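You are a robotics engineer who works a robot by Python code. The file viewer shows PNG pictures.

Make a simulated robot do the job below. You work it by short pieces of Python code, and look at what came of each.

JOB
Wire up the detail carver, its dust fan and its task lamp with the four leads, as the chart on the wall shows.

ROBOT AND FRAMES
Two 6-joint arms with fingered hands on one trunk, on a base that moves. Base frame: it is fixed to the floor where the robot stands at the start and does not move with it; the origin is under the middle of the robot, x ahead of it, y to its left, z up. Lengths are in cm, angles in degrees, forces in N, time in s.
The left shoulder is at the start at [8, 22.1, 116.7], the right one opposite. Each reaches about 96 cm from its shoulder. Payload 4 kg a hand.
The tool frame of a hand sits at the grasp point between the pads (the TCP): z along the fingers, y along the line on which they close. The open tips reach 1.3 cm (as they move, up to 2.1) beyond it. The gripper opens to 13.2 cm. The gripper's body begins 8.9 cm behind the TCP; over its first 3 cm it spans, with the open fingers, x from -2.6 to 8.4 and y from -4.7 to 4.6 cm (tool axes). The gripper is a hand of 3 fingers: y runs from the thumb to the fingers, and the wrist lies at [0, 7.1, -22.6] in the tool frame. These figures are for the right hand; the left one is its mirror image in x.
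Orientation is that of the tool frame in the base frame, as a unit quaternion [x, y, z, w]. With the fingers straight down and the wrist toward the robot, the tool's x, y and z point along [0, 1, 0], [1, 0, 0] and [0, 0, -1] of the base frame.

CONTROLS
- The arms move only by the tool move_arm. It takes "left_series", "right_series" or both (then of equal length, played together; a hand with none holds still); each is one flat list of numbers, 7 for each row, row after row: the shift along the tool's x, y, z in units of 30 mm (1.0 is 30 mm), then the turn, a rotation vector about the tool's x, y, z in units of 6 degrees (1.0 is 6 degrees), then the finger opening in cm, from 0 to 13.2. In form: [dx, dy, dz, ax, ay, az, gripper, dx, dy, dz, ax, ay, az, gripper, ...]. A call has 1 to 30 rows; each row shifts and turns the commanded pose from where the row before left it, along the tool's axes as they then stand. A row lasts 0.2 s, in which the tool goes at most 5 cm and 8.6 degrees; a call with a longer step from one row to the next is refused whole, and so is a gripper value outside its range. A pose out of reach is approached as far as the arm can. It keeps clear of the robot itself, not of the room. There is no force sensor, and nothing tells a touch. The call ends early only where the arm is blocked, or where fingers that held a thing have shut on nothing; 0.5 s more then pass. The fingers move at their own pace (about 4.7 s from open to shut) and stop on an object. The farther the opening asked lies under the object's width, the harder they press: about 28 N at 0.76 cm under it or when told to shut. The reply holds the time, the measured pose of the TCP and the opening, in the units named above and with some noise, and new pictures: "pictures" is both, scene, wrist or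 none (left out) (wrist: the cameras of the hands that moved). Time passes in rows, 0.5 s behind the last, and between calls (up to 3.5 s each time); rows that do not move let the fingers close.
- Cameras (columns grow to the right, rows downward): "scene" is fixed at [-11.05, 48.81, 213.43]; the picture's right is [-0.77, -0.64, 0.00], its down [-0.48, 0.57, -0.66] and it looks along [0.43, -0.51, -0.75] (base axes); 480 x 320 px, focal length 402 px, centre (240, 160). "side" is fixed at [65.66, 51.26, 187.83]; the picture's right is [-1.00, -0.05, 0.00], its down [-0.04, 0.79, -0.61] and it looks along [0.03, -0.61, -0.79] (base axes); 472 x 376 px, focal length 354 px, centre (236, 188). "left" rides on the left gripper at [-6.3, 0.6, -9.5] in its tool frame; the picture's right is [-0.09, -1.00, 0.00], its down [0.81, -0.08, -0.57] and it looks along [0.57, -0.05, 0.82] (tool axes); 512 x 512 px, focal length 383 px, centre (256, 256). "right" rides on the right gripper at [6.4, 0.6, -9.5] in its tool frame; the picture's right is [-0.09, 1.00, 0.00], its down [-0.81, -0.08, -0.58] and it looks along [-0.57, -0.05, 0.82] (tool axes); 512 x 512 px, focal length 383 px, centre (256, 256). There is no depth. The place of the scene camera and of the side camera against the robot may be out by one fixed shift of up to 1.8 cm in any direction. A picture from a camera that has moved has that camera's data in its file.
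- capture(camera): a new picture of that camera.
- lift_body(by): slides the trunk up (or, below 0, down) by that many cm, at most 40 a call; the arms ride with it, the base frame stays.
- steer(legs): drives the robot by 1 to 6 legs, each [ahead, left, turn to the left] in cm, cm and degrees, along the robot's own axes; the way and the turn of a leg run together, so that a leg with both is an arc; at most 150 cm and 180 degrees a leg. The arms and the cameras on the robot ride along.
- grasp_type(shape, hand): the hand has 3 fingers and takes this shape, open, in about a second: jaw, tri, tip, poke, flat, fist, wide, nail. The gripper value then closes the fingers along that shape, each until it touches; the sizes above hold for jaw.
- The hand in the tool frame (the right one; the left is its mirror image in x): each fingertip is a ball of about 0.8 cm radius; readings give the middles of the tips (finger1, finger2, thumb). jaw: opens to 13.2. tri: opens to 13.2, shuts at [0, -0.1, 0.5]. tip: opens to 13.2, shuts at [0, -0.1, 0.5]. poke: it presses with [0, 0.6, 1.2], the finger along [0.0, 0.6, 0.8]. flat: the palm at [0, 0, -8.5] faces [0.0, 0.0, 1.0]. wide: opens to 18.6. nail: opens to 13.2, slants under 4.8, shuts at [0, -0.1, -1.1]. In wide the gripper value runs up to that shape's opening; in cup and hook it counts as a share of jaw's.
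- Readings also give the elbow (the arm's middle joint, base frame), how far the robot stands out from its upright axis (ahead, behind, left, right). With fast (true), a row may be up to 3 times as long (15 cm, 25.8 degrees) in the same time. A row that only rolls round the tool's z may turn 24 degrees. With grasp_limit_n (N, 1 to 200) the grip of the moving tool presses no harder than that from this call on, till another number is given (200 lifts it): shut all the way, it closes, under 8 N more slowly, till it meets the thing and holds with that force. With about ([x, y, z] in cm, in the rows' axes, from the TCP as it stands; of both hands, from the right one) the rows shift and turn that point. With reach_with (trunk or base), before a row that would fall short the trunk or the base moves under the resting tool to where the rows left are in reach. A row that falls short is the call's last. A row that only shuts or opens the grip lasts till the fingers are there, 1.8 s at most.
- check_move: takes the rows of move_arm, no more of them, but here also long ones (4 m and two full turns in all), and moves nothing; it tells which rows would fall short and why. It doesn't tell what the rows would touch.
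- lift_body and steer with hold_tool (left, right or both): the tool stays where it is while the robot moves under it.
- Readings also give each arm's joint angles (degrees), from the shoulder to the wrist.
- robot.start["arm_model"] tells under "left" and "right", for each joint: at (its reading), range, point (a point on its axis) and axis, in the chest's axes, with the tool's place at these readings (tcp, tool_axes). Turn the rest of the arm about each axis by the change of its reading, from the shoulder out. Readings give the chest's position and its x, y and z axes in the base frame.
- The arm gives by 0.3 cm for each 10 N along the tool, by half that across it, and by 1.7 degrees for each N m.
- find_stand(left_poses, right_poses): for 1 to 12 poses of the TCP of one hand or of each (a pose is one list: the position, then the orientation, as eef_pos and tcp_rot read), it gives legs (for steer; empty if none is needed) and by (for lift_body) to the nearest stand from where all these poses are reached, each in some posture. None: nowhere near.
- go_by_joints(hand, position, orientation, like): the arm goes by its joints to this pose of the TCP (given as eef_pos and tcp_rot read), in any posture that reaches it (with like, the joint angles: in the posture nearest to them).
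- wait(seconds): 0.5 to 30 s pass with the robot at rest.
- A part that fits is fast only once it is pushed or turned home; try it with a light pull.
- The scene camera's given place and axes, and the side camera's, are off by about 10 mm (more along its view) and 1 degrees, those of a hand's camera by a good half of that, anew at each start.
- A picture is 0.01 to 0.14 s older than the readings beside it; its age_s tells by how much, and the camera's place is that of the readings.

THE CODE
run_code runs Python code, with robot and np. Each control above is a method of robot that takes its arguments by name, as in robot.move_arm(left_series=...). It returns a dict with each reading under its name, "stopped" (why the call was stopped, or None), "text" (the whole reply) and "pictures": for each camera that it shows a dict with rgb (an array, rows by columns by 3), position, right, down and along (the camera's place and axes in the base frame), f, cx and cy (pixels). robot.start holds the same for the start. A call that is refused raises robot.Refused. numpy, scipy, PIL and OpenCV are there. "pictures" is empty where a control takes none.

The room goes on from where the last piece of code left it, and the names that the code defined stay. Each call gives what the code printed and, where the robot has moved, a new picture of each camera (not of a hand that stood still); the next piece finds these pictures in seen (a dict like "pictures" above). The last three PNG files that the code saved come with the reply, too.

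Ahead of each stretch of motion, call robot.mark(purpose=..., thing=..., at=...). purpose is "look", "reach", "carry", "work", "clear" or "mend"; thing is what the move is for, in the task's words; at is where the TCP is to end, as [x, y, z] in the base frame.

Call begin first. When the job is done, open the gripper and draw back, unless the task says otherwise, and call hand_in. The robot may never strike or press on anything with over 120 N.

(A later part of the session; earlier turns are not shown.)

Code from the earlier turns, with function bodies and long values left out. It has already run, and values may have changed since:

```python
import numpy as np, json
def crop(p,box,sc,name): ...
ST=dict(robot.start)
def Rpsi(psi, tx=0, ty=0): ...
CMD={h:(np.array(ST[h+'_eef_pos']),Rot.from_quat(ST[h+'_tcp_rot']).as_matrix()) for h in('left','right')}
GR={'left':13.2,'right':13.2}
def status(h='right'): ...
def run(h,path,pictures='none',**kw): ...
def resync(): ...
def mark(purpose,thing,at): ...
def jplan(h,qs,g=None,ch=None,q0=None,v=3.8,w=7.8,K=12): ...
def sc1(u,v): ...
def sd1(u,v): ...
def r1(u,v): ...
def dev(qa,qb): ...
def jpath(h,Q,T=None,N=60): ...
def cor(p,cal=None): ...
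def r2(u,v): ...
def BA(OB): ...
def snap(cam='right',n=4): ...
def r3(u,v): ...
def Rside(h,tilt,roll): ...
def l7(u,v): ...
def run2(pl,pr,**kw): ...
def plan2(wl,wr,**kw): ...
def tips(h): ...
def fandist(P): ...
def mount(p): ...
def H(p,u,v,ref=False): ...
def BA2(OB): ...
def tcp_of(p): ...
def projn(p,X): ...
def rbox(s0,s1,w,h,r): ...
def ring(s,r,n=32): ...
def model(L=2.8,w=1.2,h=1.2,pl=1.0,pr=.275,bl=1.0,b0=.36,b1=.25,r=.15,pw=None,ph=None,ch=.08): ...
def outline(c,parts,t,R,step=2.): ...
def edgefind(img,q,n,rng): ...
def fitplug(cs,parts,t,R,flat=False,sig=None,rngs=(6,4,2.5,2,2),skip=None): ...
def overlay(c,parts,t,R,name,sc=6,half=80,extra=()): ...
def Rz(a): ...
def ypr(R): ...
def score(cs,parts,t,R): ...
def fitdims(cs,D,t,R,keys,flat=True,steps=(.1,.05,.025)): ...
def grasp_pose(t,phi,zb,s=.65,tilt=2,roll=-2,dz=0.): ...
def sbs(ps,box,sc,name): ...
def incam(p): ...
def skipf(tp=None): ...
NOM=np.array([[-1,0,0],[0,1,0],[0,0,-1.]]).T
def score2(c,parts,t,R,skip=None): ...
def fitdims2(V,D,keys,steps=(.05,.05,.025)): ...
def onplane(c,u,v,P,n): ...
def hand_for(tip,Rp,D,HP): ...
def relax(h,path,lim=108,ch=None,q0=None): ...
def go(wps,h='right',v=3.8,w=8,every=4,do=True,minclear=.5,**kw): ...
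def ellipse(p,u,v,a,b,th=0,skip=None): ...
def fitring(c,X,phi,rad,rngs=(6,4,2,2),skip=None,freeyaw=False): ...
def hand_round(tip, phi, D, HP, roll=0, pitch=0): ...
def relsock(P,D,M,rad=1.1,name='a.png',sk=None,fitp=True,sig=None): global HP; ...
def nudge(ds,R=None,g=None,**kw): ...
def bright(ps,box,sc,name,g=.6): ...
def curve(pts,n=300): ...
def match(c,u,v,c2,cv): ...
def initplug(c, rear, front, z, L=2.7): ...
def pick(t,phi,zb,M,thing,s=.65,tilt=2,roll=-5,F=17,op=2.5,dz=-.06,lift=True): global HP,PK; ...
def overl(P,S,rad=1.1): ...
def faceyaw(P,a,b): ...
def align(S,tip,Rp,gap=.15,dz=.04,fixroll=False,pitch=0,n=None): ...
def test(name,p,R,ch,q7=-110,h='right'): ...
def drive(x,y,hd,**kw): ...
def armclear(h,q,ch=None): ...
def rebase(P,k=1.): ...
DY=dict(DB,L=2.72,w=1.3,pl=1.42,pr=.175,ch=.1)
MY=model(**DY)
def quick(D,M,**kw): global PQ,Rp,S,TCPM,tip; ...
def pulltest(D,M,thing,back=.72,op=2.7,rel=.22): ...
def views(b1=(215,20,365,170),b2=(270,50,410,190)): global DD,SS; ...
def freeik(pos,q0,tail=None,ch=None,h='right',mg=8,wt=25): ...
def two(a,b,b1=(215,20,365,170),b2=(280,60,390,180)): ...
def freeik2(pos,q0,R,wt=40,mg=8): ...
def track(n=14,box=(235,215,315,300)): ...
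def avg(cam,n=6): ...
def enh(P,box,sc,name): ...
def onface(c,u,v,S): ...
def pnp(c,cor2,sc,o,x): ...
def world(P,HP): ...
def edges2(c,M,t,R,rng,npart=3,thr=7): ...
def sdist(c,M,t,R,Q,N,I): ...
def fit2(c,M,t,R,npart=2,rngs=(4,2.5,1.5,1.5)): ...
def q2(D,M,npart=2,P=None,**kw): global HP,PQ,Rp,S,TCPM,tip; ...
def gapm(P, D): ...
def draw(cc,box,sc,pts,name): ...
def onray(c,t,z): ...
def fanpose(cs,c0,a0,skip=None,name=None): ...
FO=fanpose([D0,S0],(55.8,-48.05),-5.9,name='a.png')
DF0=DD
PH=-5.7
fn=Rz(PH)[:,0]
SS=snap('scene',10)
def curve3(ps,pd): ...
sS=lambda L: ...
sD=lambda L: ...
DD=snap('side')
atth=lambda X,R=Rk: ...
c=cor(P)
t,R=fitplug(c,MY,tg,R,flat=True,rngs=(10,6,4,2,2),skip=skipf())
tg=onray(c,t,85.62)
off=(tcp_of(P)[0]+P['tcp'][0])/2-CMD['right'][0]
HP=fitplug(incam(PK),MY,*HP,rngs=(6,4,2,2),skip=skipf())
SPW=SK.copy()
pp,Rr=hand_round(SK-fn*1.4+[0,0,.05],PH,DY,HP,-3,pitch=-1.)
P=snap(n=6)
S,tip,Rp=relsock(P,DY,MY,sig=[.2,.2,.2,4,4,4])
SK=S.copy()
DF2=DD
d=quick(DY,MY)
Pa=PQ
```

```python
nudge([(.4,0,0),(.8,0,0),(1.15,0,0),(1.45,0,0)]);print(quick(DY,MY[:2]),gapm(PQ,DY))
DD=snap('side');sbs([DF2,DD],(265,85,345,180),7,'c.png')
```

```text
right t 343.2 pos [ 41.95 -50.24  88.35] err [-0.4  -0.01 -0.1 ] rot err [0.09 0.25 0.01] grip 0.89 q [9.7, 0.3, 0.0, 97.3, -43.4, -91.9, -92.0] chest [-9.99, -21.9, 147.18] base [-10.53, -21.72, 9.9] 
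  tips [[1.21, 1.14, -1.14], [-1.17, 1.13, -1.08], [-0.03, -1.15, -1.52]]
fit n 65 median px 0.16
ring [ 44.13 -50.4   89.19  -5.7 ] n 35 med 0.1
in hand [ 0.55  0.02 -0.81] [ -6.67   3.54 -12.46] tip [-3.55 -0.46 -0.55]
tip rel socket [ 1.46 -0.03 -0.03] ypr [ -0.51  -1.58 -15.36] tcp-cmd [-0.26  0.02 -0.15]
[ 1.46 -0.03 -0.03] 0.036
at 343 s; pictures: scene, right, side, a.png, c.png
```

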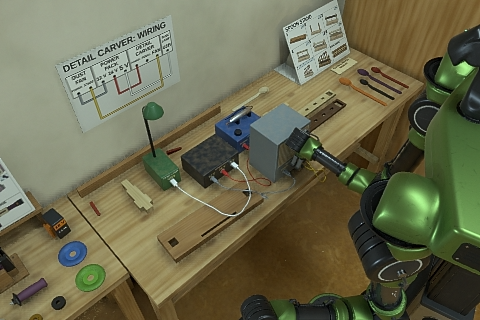

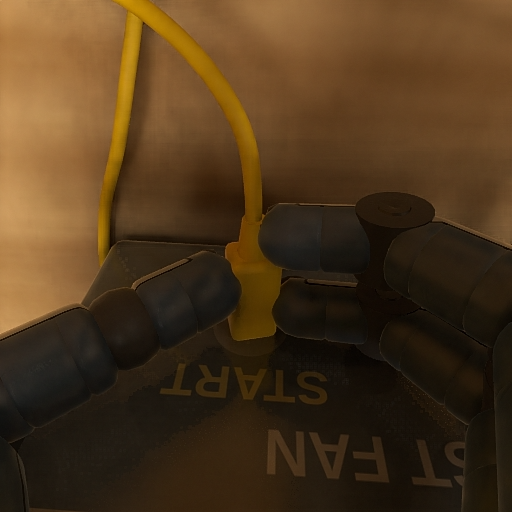

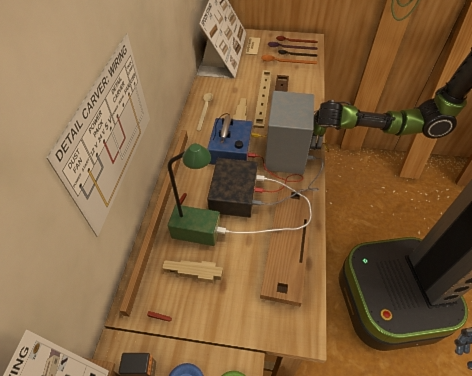

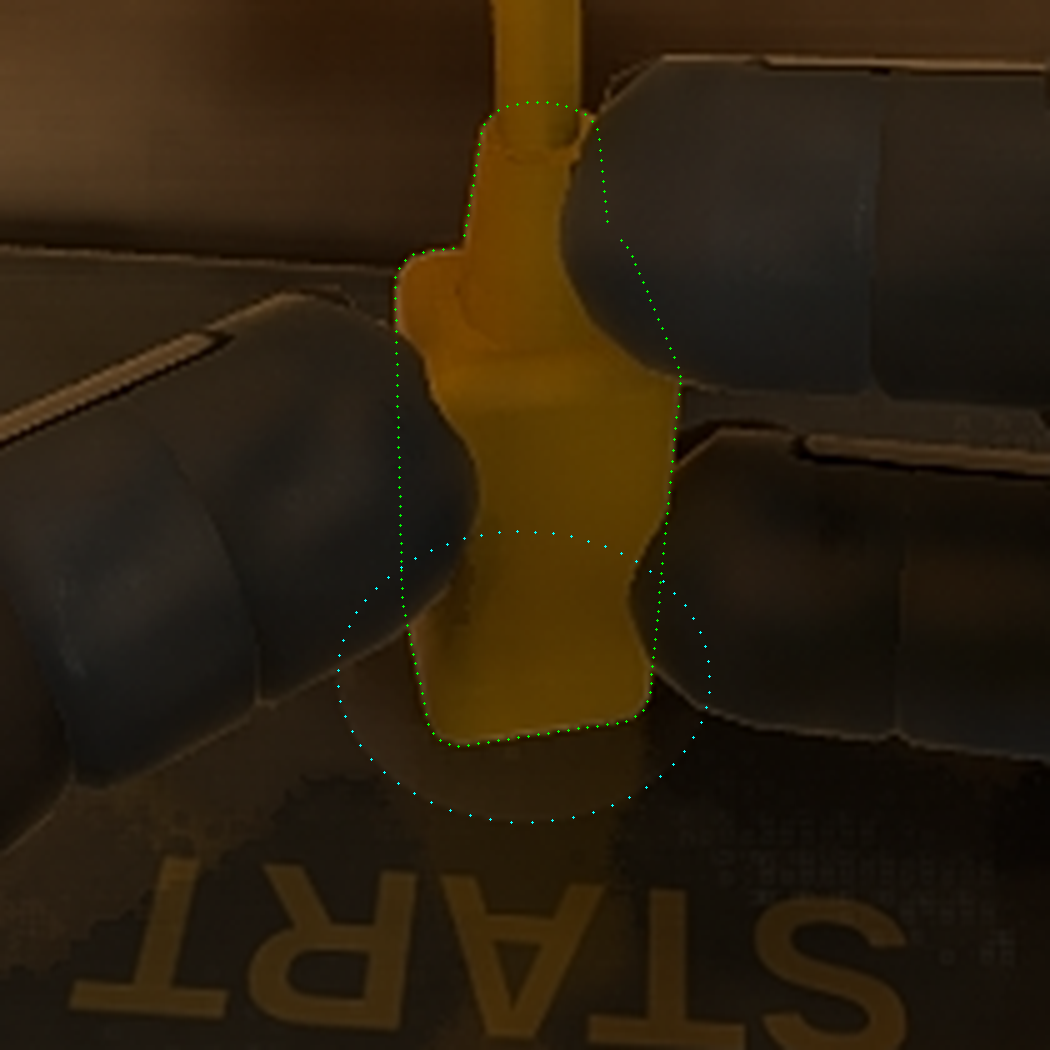

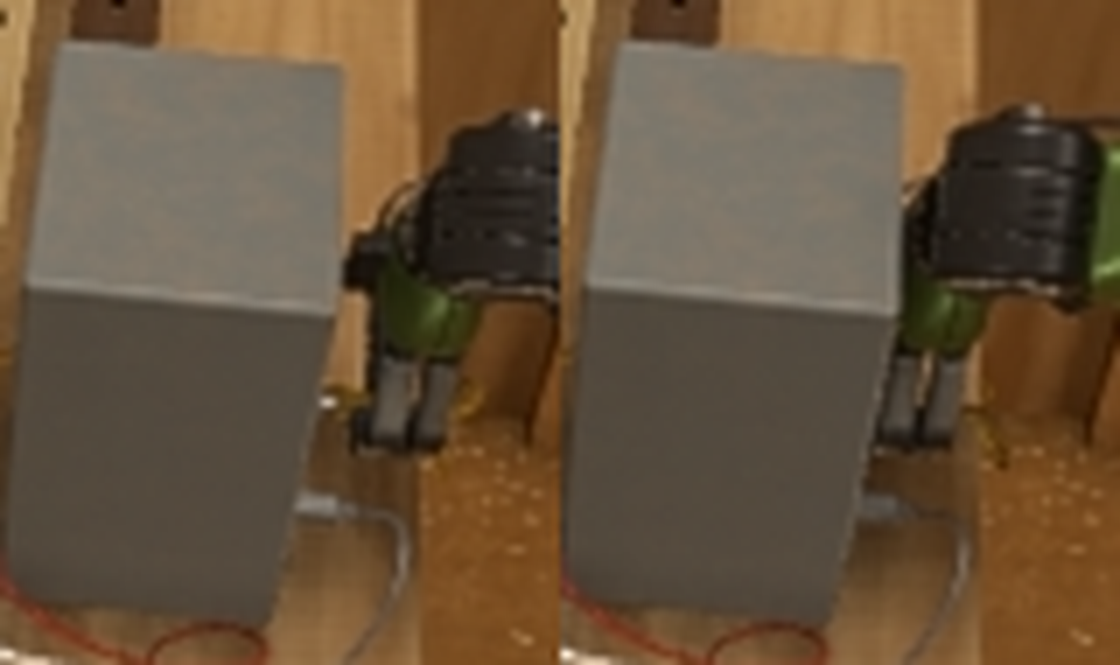

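```python
nudge([(.15,0,.02)]);print(quick(DY,MY[:2]),gapm(PQ,DY))
print(pulltest(DY,MY[:2],'yellow plug in FAN START',back=.88,op=2.4,rel=.15))
print(quick(DY,MY[:2],name='b.png'),gapm(PQ,DY))
```

```text
right t 343.5 pos [ 41.95 -50.24  88.35] err [-0.54  0.   -0.12] rot err [0.09 0.25 0.01] grip 0.89 q [9.7, 0.3, 0.0, 97.2, -43.4, -91.8, -92.0] chest [-10.1, -21.91, 147.11] base [-10.52, -21.72, 9.9] 
  tips [[1.21, 1.14, -1.14], [-1.17, 1.13, -1.08], [-0.03, -1.15, -1.52]]
fit n 65 median px 0.18
ring [ 44.19 -50.4   89.16  -5.7 ] n 35 med 0.06
in hand [ 0.55  0.02 -0.81] [ -6.69   3.73 -12.73] tip [-3.55 -0.46 -0.54]
tip rel socket [ 1.41 -0.03  0.  ] ypr [ -0.53  -1.44 -15.63] tcp-cmd [-0.4   0.02 -0.17]
[ 1.41 -0.03  0.  ] 0.046
right t 344.3 pos [ 41.91 -50.22  88.33] err [ 0.29 -0.06 -0.14] rot err [ 0.2  -0.09  0.14] grip 0.88 q [9.7, -0.2, 0.0, 98.0, -43.4, -91.8, -92.0] chest [-9.81, -21.95, 147.19] base [-10.49, -21.72, 9.9] 
  tips [[1.21, 1.14, -1.14], [-1.17, 1.13, -1.08], [-0.08, -1.21, -1.38]]
fit n 65 median px 0.13
ring [ 44.24 -50.51  89.3   -5.7 ] n 38 med 0.09
in hand [ 0.48  0.   -0.8 ] [ -6.64   4.32 -12.11] tip [-3.62 -0.48 -0.49]
tip rel socket [ 1.48 -0.03 -0.05] ypr [ -0.43  -1.04 -14.86] tcp-cmd [ 0.54 -0.07 -0.05]
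depth 1.4151207383322932 1.4233405098946843
right t 345.2 pos [ 41.86 -50.22  88.48] err [ 0.09 -0.05  0.01] rot err [0.2  0.03 0.14] grip 2.49 q [9.6, -0.3, 0.0, 98.1, -43.4, -91.9, -92.1] chest [-9.82, -21.81, 147.08] base [-10.52, -21.72, 9.9] 
  tips [[1.17, 2.06, -1.14], [-1.23, 1.98, -1.14], [0.03, -2.14, -1.19]]
True
fit n 149 median px 0.14
ring [ 44.13 -50.51  89.18  -5.7 ] n 62 med 0.09
in hand [ 0.43 -0.01 -0.81] [ -6.68   4.31 -11.37] tip [-3.67 -0.49 -0.49]
tip rel socket [ 1.42 -0.03 -0.02] ypr [ -0.49  -0.86 -14.23] tcp-cmd [ 0.17 -0.07 -0.14]
[ 1.42 -0.03 -0.02] 0.047
at 345 s; pictures: scene, right, side, a.png, b.png
```

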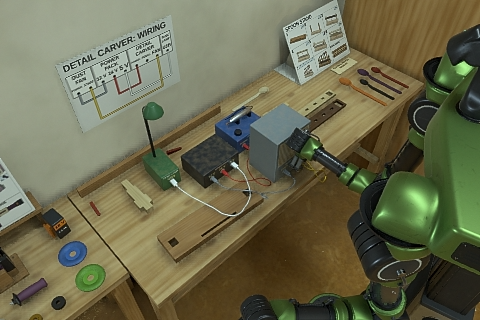

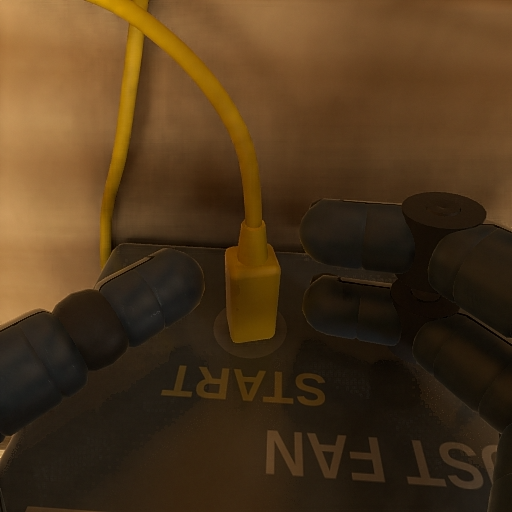

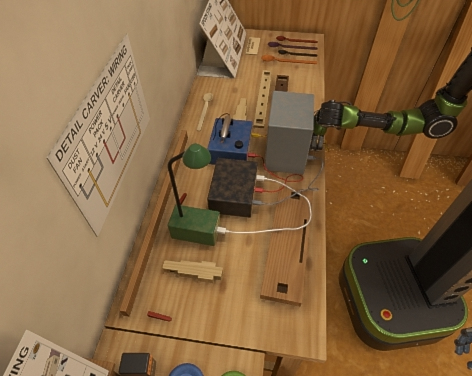

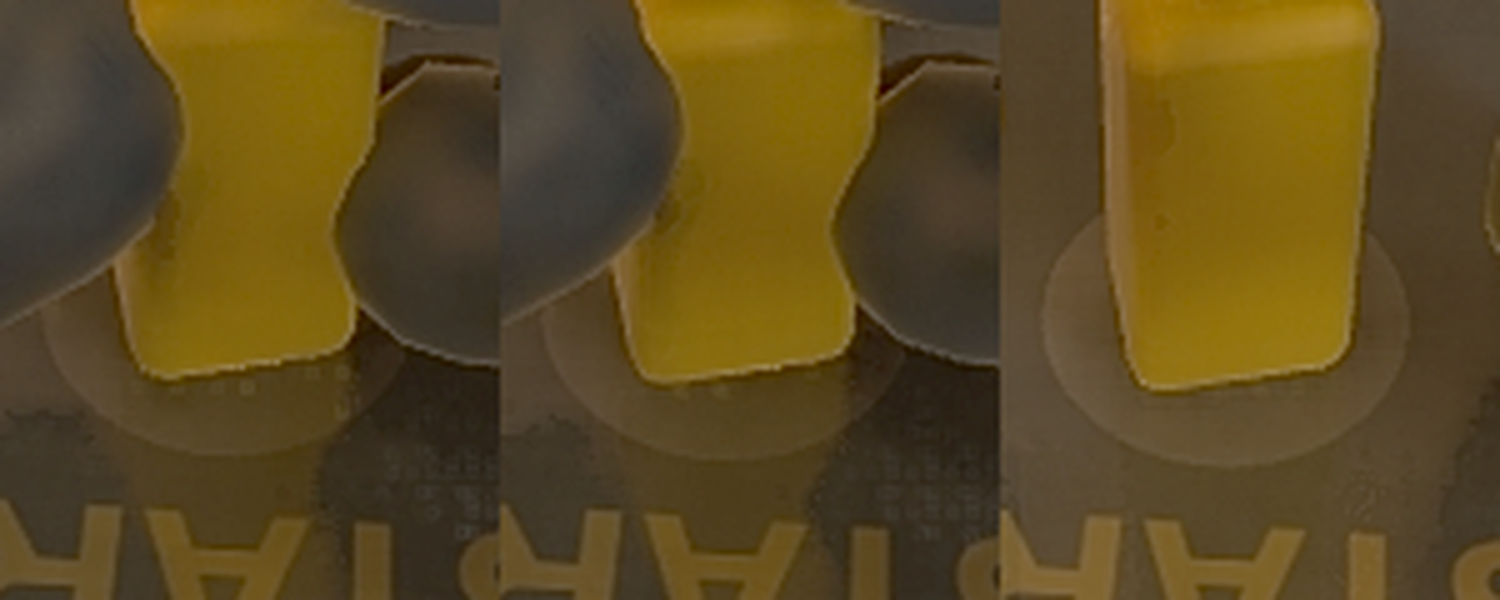

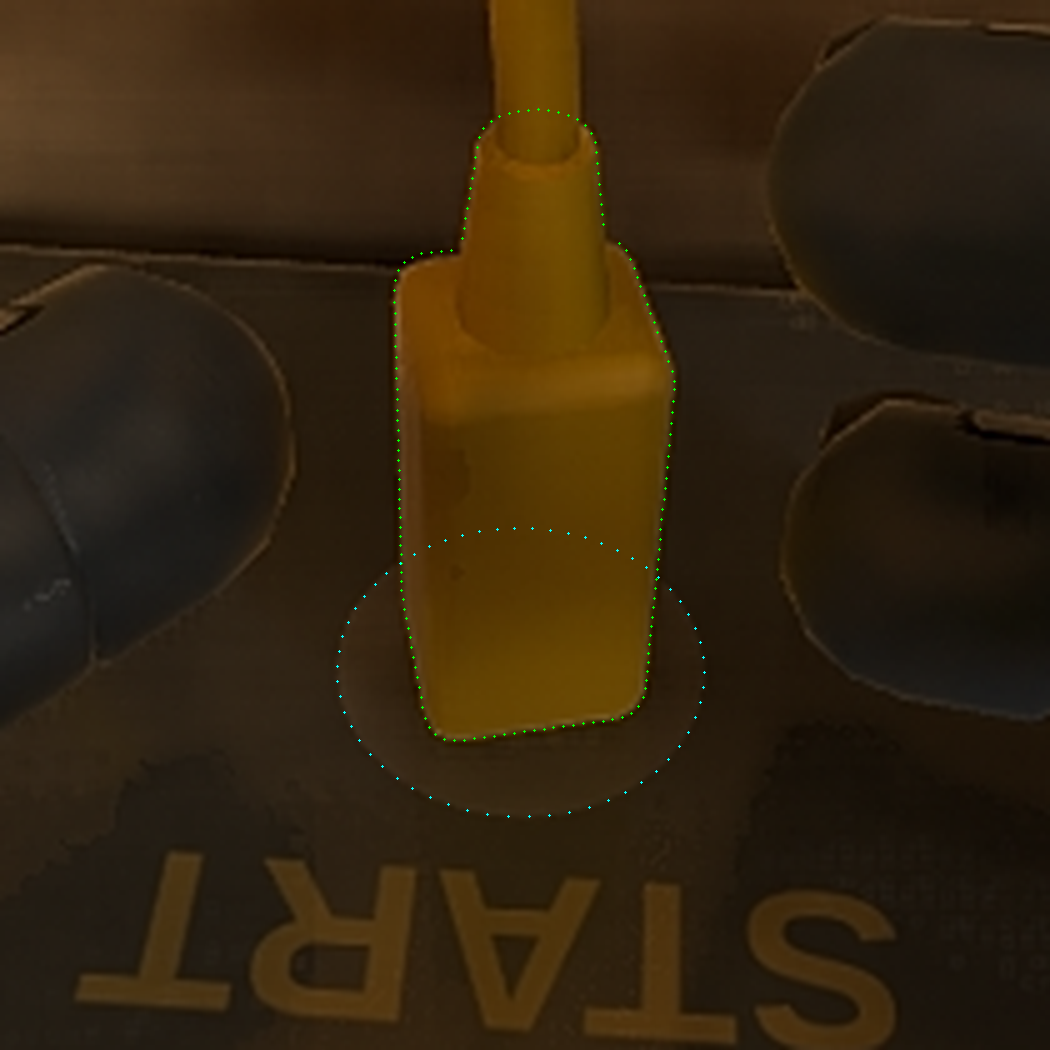

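```python
mark('clear','yellow plug in FAN START',[32,-46,102])
p0,R0_=CMD['right']
print(p0, GR)
r=go([(p0+np.array([-.5,0,2.6]),R0_,2.4),(np.array((36,-49,96.)),Rpsi(90,-3,-14),4.5),(np.array((32,-46,102.)),Rpsi(90,-3,-22),8)],minclear=-1)
status()
```

```text
[ 41.77 -50.17  88.47] {'left': 1.5, 'right': 2.4}
0 [ 41.5 -50.2  90.3] [  9.  -0.   0. 101. -44. -94. -94.] e 0.0 m 21 elb [  5. -42. 110.] wr [ 40. -42. 112.]
4 [ 32.8 -46.9 100.6] [  7. -20.   0. 136. -39. -97. -90.] e 0.0 m 11 elb [ -7. -43. 111.] wr [ 25. -41. 122.]
5 [ 32. -46. 102.] [  4. -21.   0. 139. -40. -98. -89.] e 0.0 m 8 elb [ -8. -43. 111.] wr [ 24. -40. 123.]
rows 6 margin 8.2 arm-fan 0.4 every row is in reach
right t 346.9 pos [ 31.91 -46.2  101.96] err [-0.09 -0.2  -0.04] rot err [0.24 0.19 0.17] grip 8.04 q [5.0, -21.4, 0.0, 139.0, -39.1, -98.0, -89.0] chest [-9.87, -21.83, 147.08] base [-10.51, -21.72, 9.9] 
  tips [[1.16, 4.83, 0.44], [-1.19, 4.81, 0.53], [-0.03, -4.86, 0.39]]
right t 346.9 pos [ 31.91 -46.2  101.96] err [-0.09 -0.2  -0.04] rot err [0.24 0.19 0.17] grip 8.04 q [5.0, -21.4, 0.0, 139.0, -39.1, -98.0, -89.0] chest [-9.87, -21.83, 147.08] base [-10.51, -21.72, 9.9] 
  tips [[1.16, 4.83, 0.44], [-1.19, 4.81, 0.53], [-0.03, -4.86, 0.39]]
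at 347 s; pictures: scene, right, side
```

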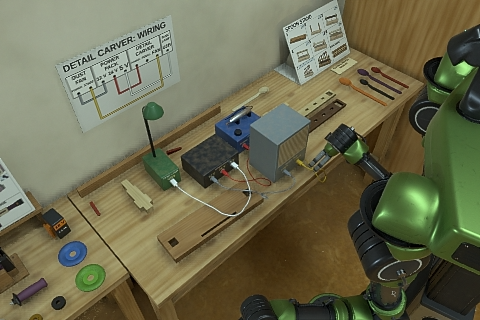

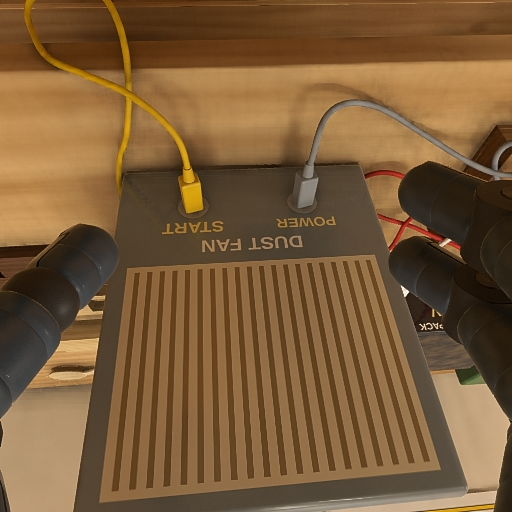

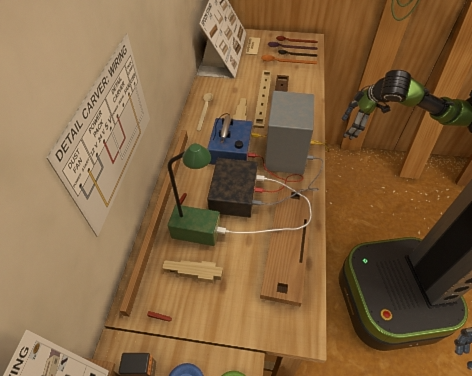

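```python
import inspect
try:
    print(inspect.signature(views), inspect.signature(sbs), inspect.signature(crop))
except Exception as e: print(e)
views((195,85,335,255),(135,95,335,235))
sbs([DF0,DD],(205,120,285,245),6,'a.png')
FC=fanpose([DD,SS],(52,-47.4),-5.7)
print(FC, FO, np.array(FC[0])-np.array(FO[0]))
```

```text
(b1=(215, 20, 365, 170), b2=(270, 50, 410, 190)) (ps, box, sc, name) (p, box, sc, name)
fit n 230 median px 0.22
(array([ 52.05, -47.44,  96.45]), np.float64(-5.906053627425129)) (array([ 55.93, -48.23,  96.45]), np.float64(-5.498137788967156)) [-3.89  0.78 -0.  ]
at 347 s; pictures: b.png, c.png, a.png
```

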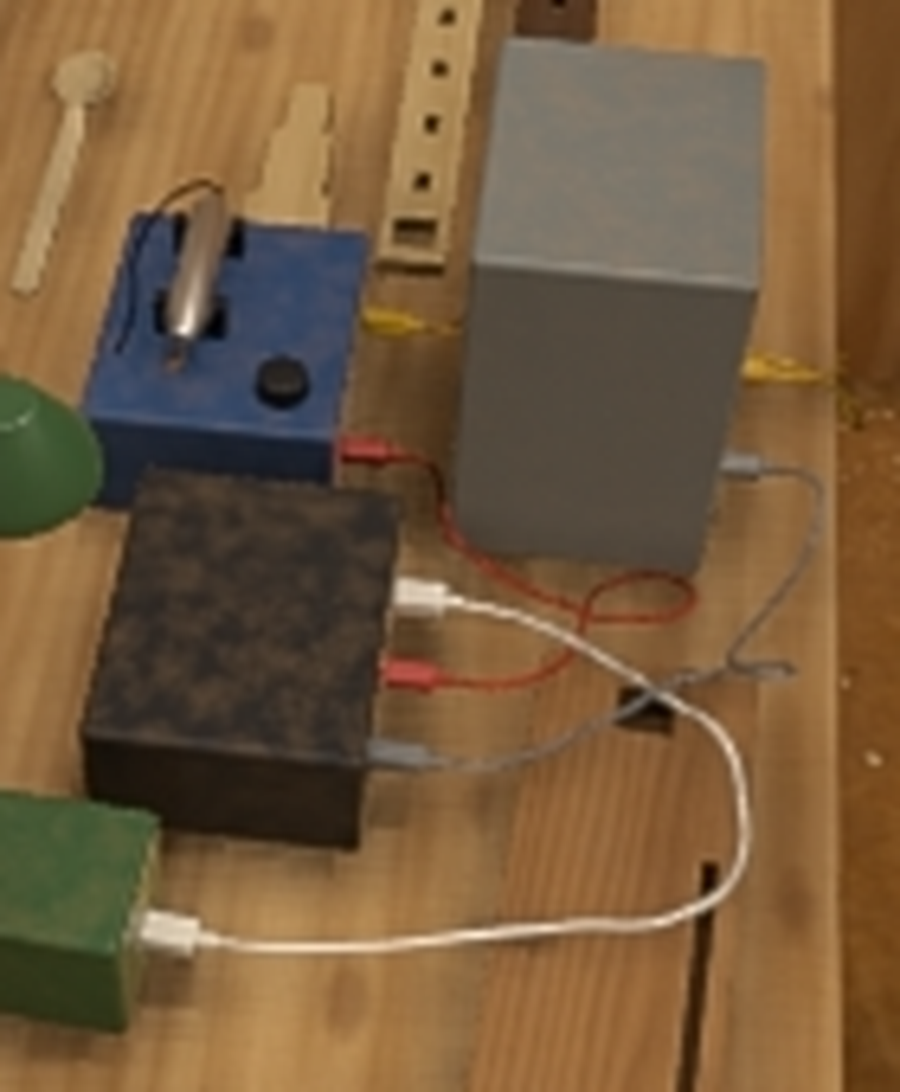

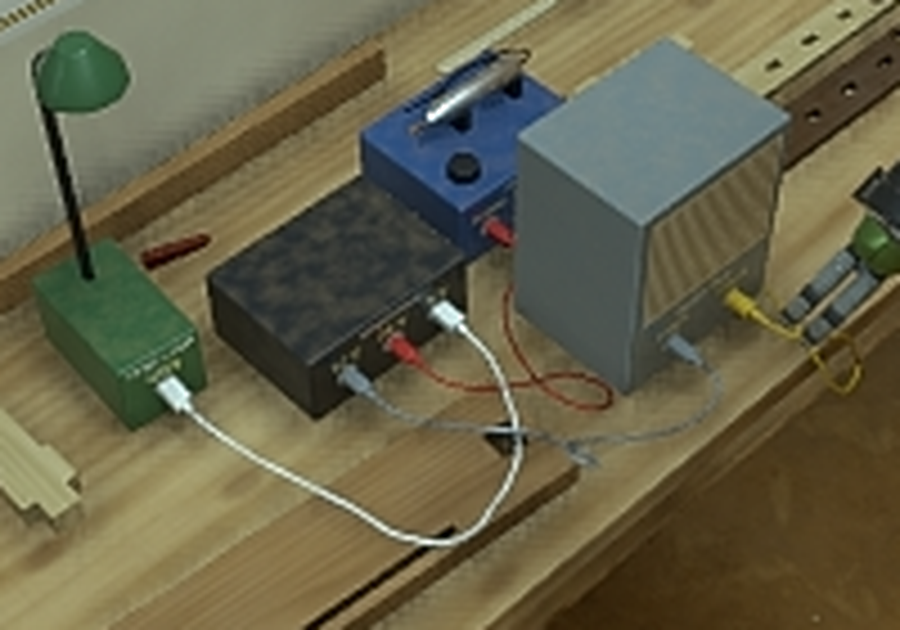

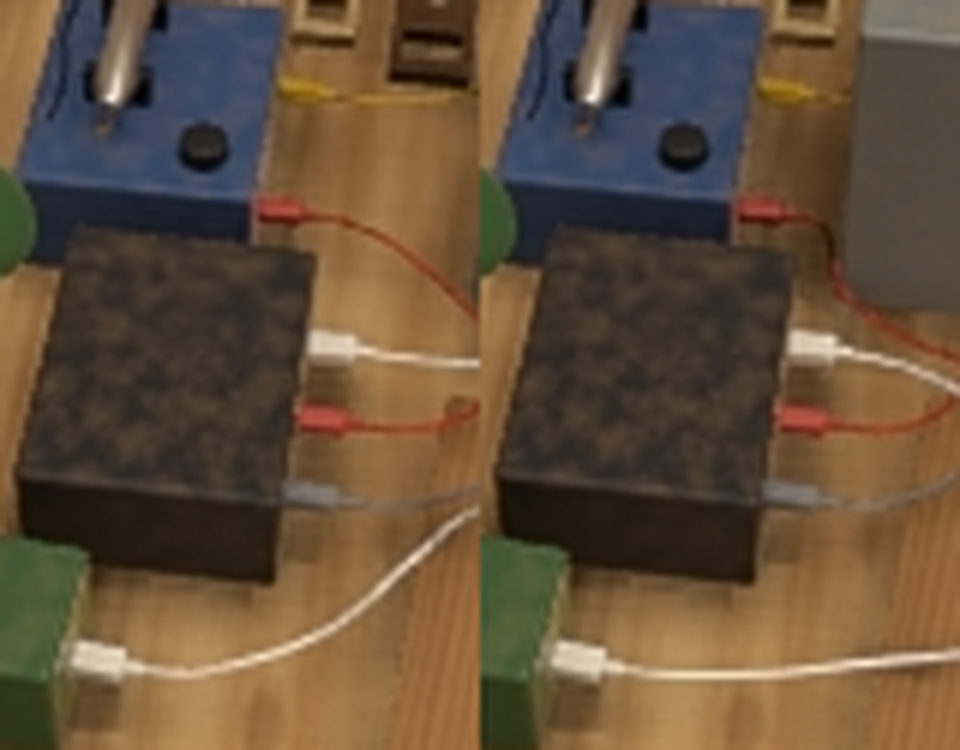

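```python
import cv2
def getrgb(p): return np.asarray(p['rgb'] if isinstance(p,dict) else p).astype(np.float32)
A=getrgb(DF0);B=getrgb(DD)
boxes={'yellow carver':(251,133,260,138),'red carver':(248,153,257,158),'5V':(256,175,266,181),'24V':(254,188,264,193),'12V':(252,200,262,205),'lamp':(216,227,227,233)}
for k,(x0,y0,x1,y1) in boxes.items():
    best=None
    a=A[y0:y1,x0:x1]; a=(a-a.mean((0,1)))
    for dx in np.arange(-1.5,1.51,.05):
        for dy in np.arange(-1,1.01,.1):
            xs,ys=np.meshgrid(np.arange(x0,x1)+dx,np.arange(y0,y1)+dy)
            b=cv2.remap(B,xs.astype(np.float32),ys.astype(np.float32),cv2.INTER_CUBIC); b=b-b.mean((0,1))
            c=(a*b).sum()/np.sqrt((a*a).sum()*(b*b).sum())
            if best is None or c>best[0]: best=(c,dx,dy)
    print(k,np.round(best,2))
print([ (k,v) for k,v in robot.start.items() if 'grip' in k])
print(CMD['left'][0],CMD['right'][0],GR)
```

```text
yellow carver [0.97 0.   0.1 ]
red carver [0.96 0.05 0.1 ]
5V [ 0.97 -0.15  0.1 ]
24V [ 0.98 -0.1  -0.  ]
12V [ 0.99  0.   -0.  ]
lamp [ 0.99 -0.05 -0.  ]
[('left_grip_width', 13.21), ('right_grip_width', 13.19)]
[14.25 28.31 98.49] [ 32. -46. 102.] {'left': 1.5, 'right': 8.0}
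at 347 s; pictures: none, as the robot has not moved
```

```python
mark('clear','left hand, job finished',[14.25,28.31,98.49])
r=robot.move_arm(left_series=[0,0,0,0,0,0,8.0])
GR['left']=8.0
print(r['stopped'], r['left_grip_width'], r['right_grip_width'])
```

```text
None 7.89 8.03
at 349 s; pictures: scene, left, side
```

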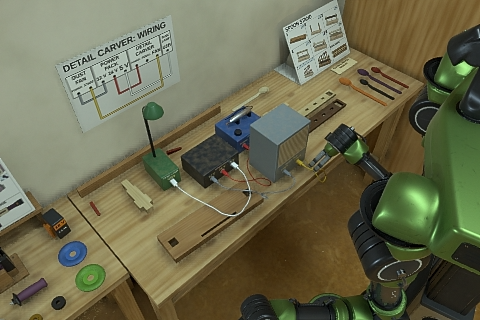

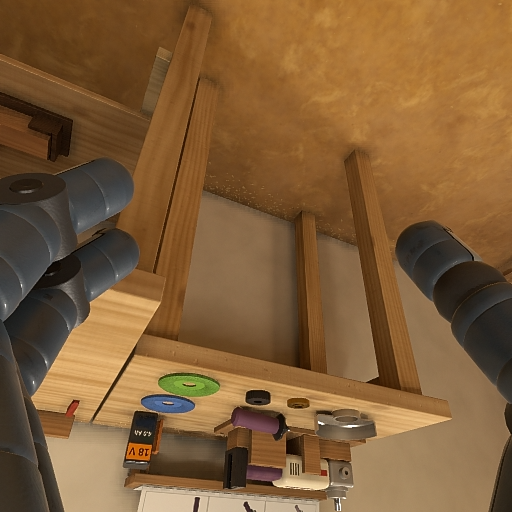

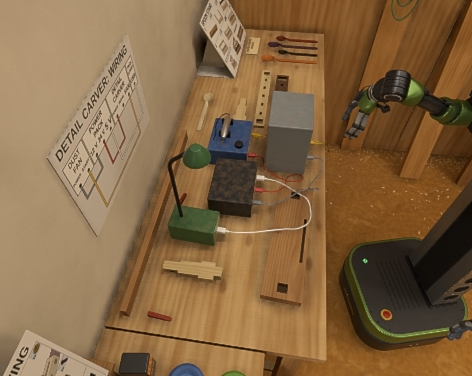

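Request:
hand_in()

```text
Handed in.
```

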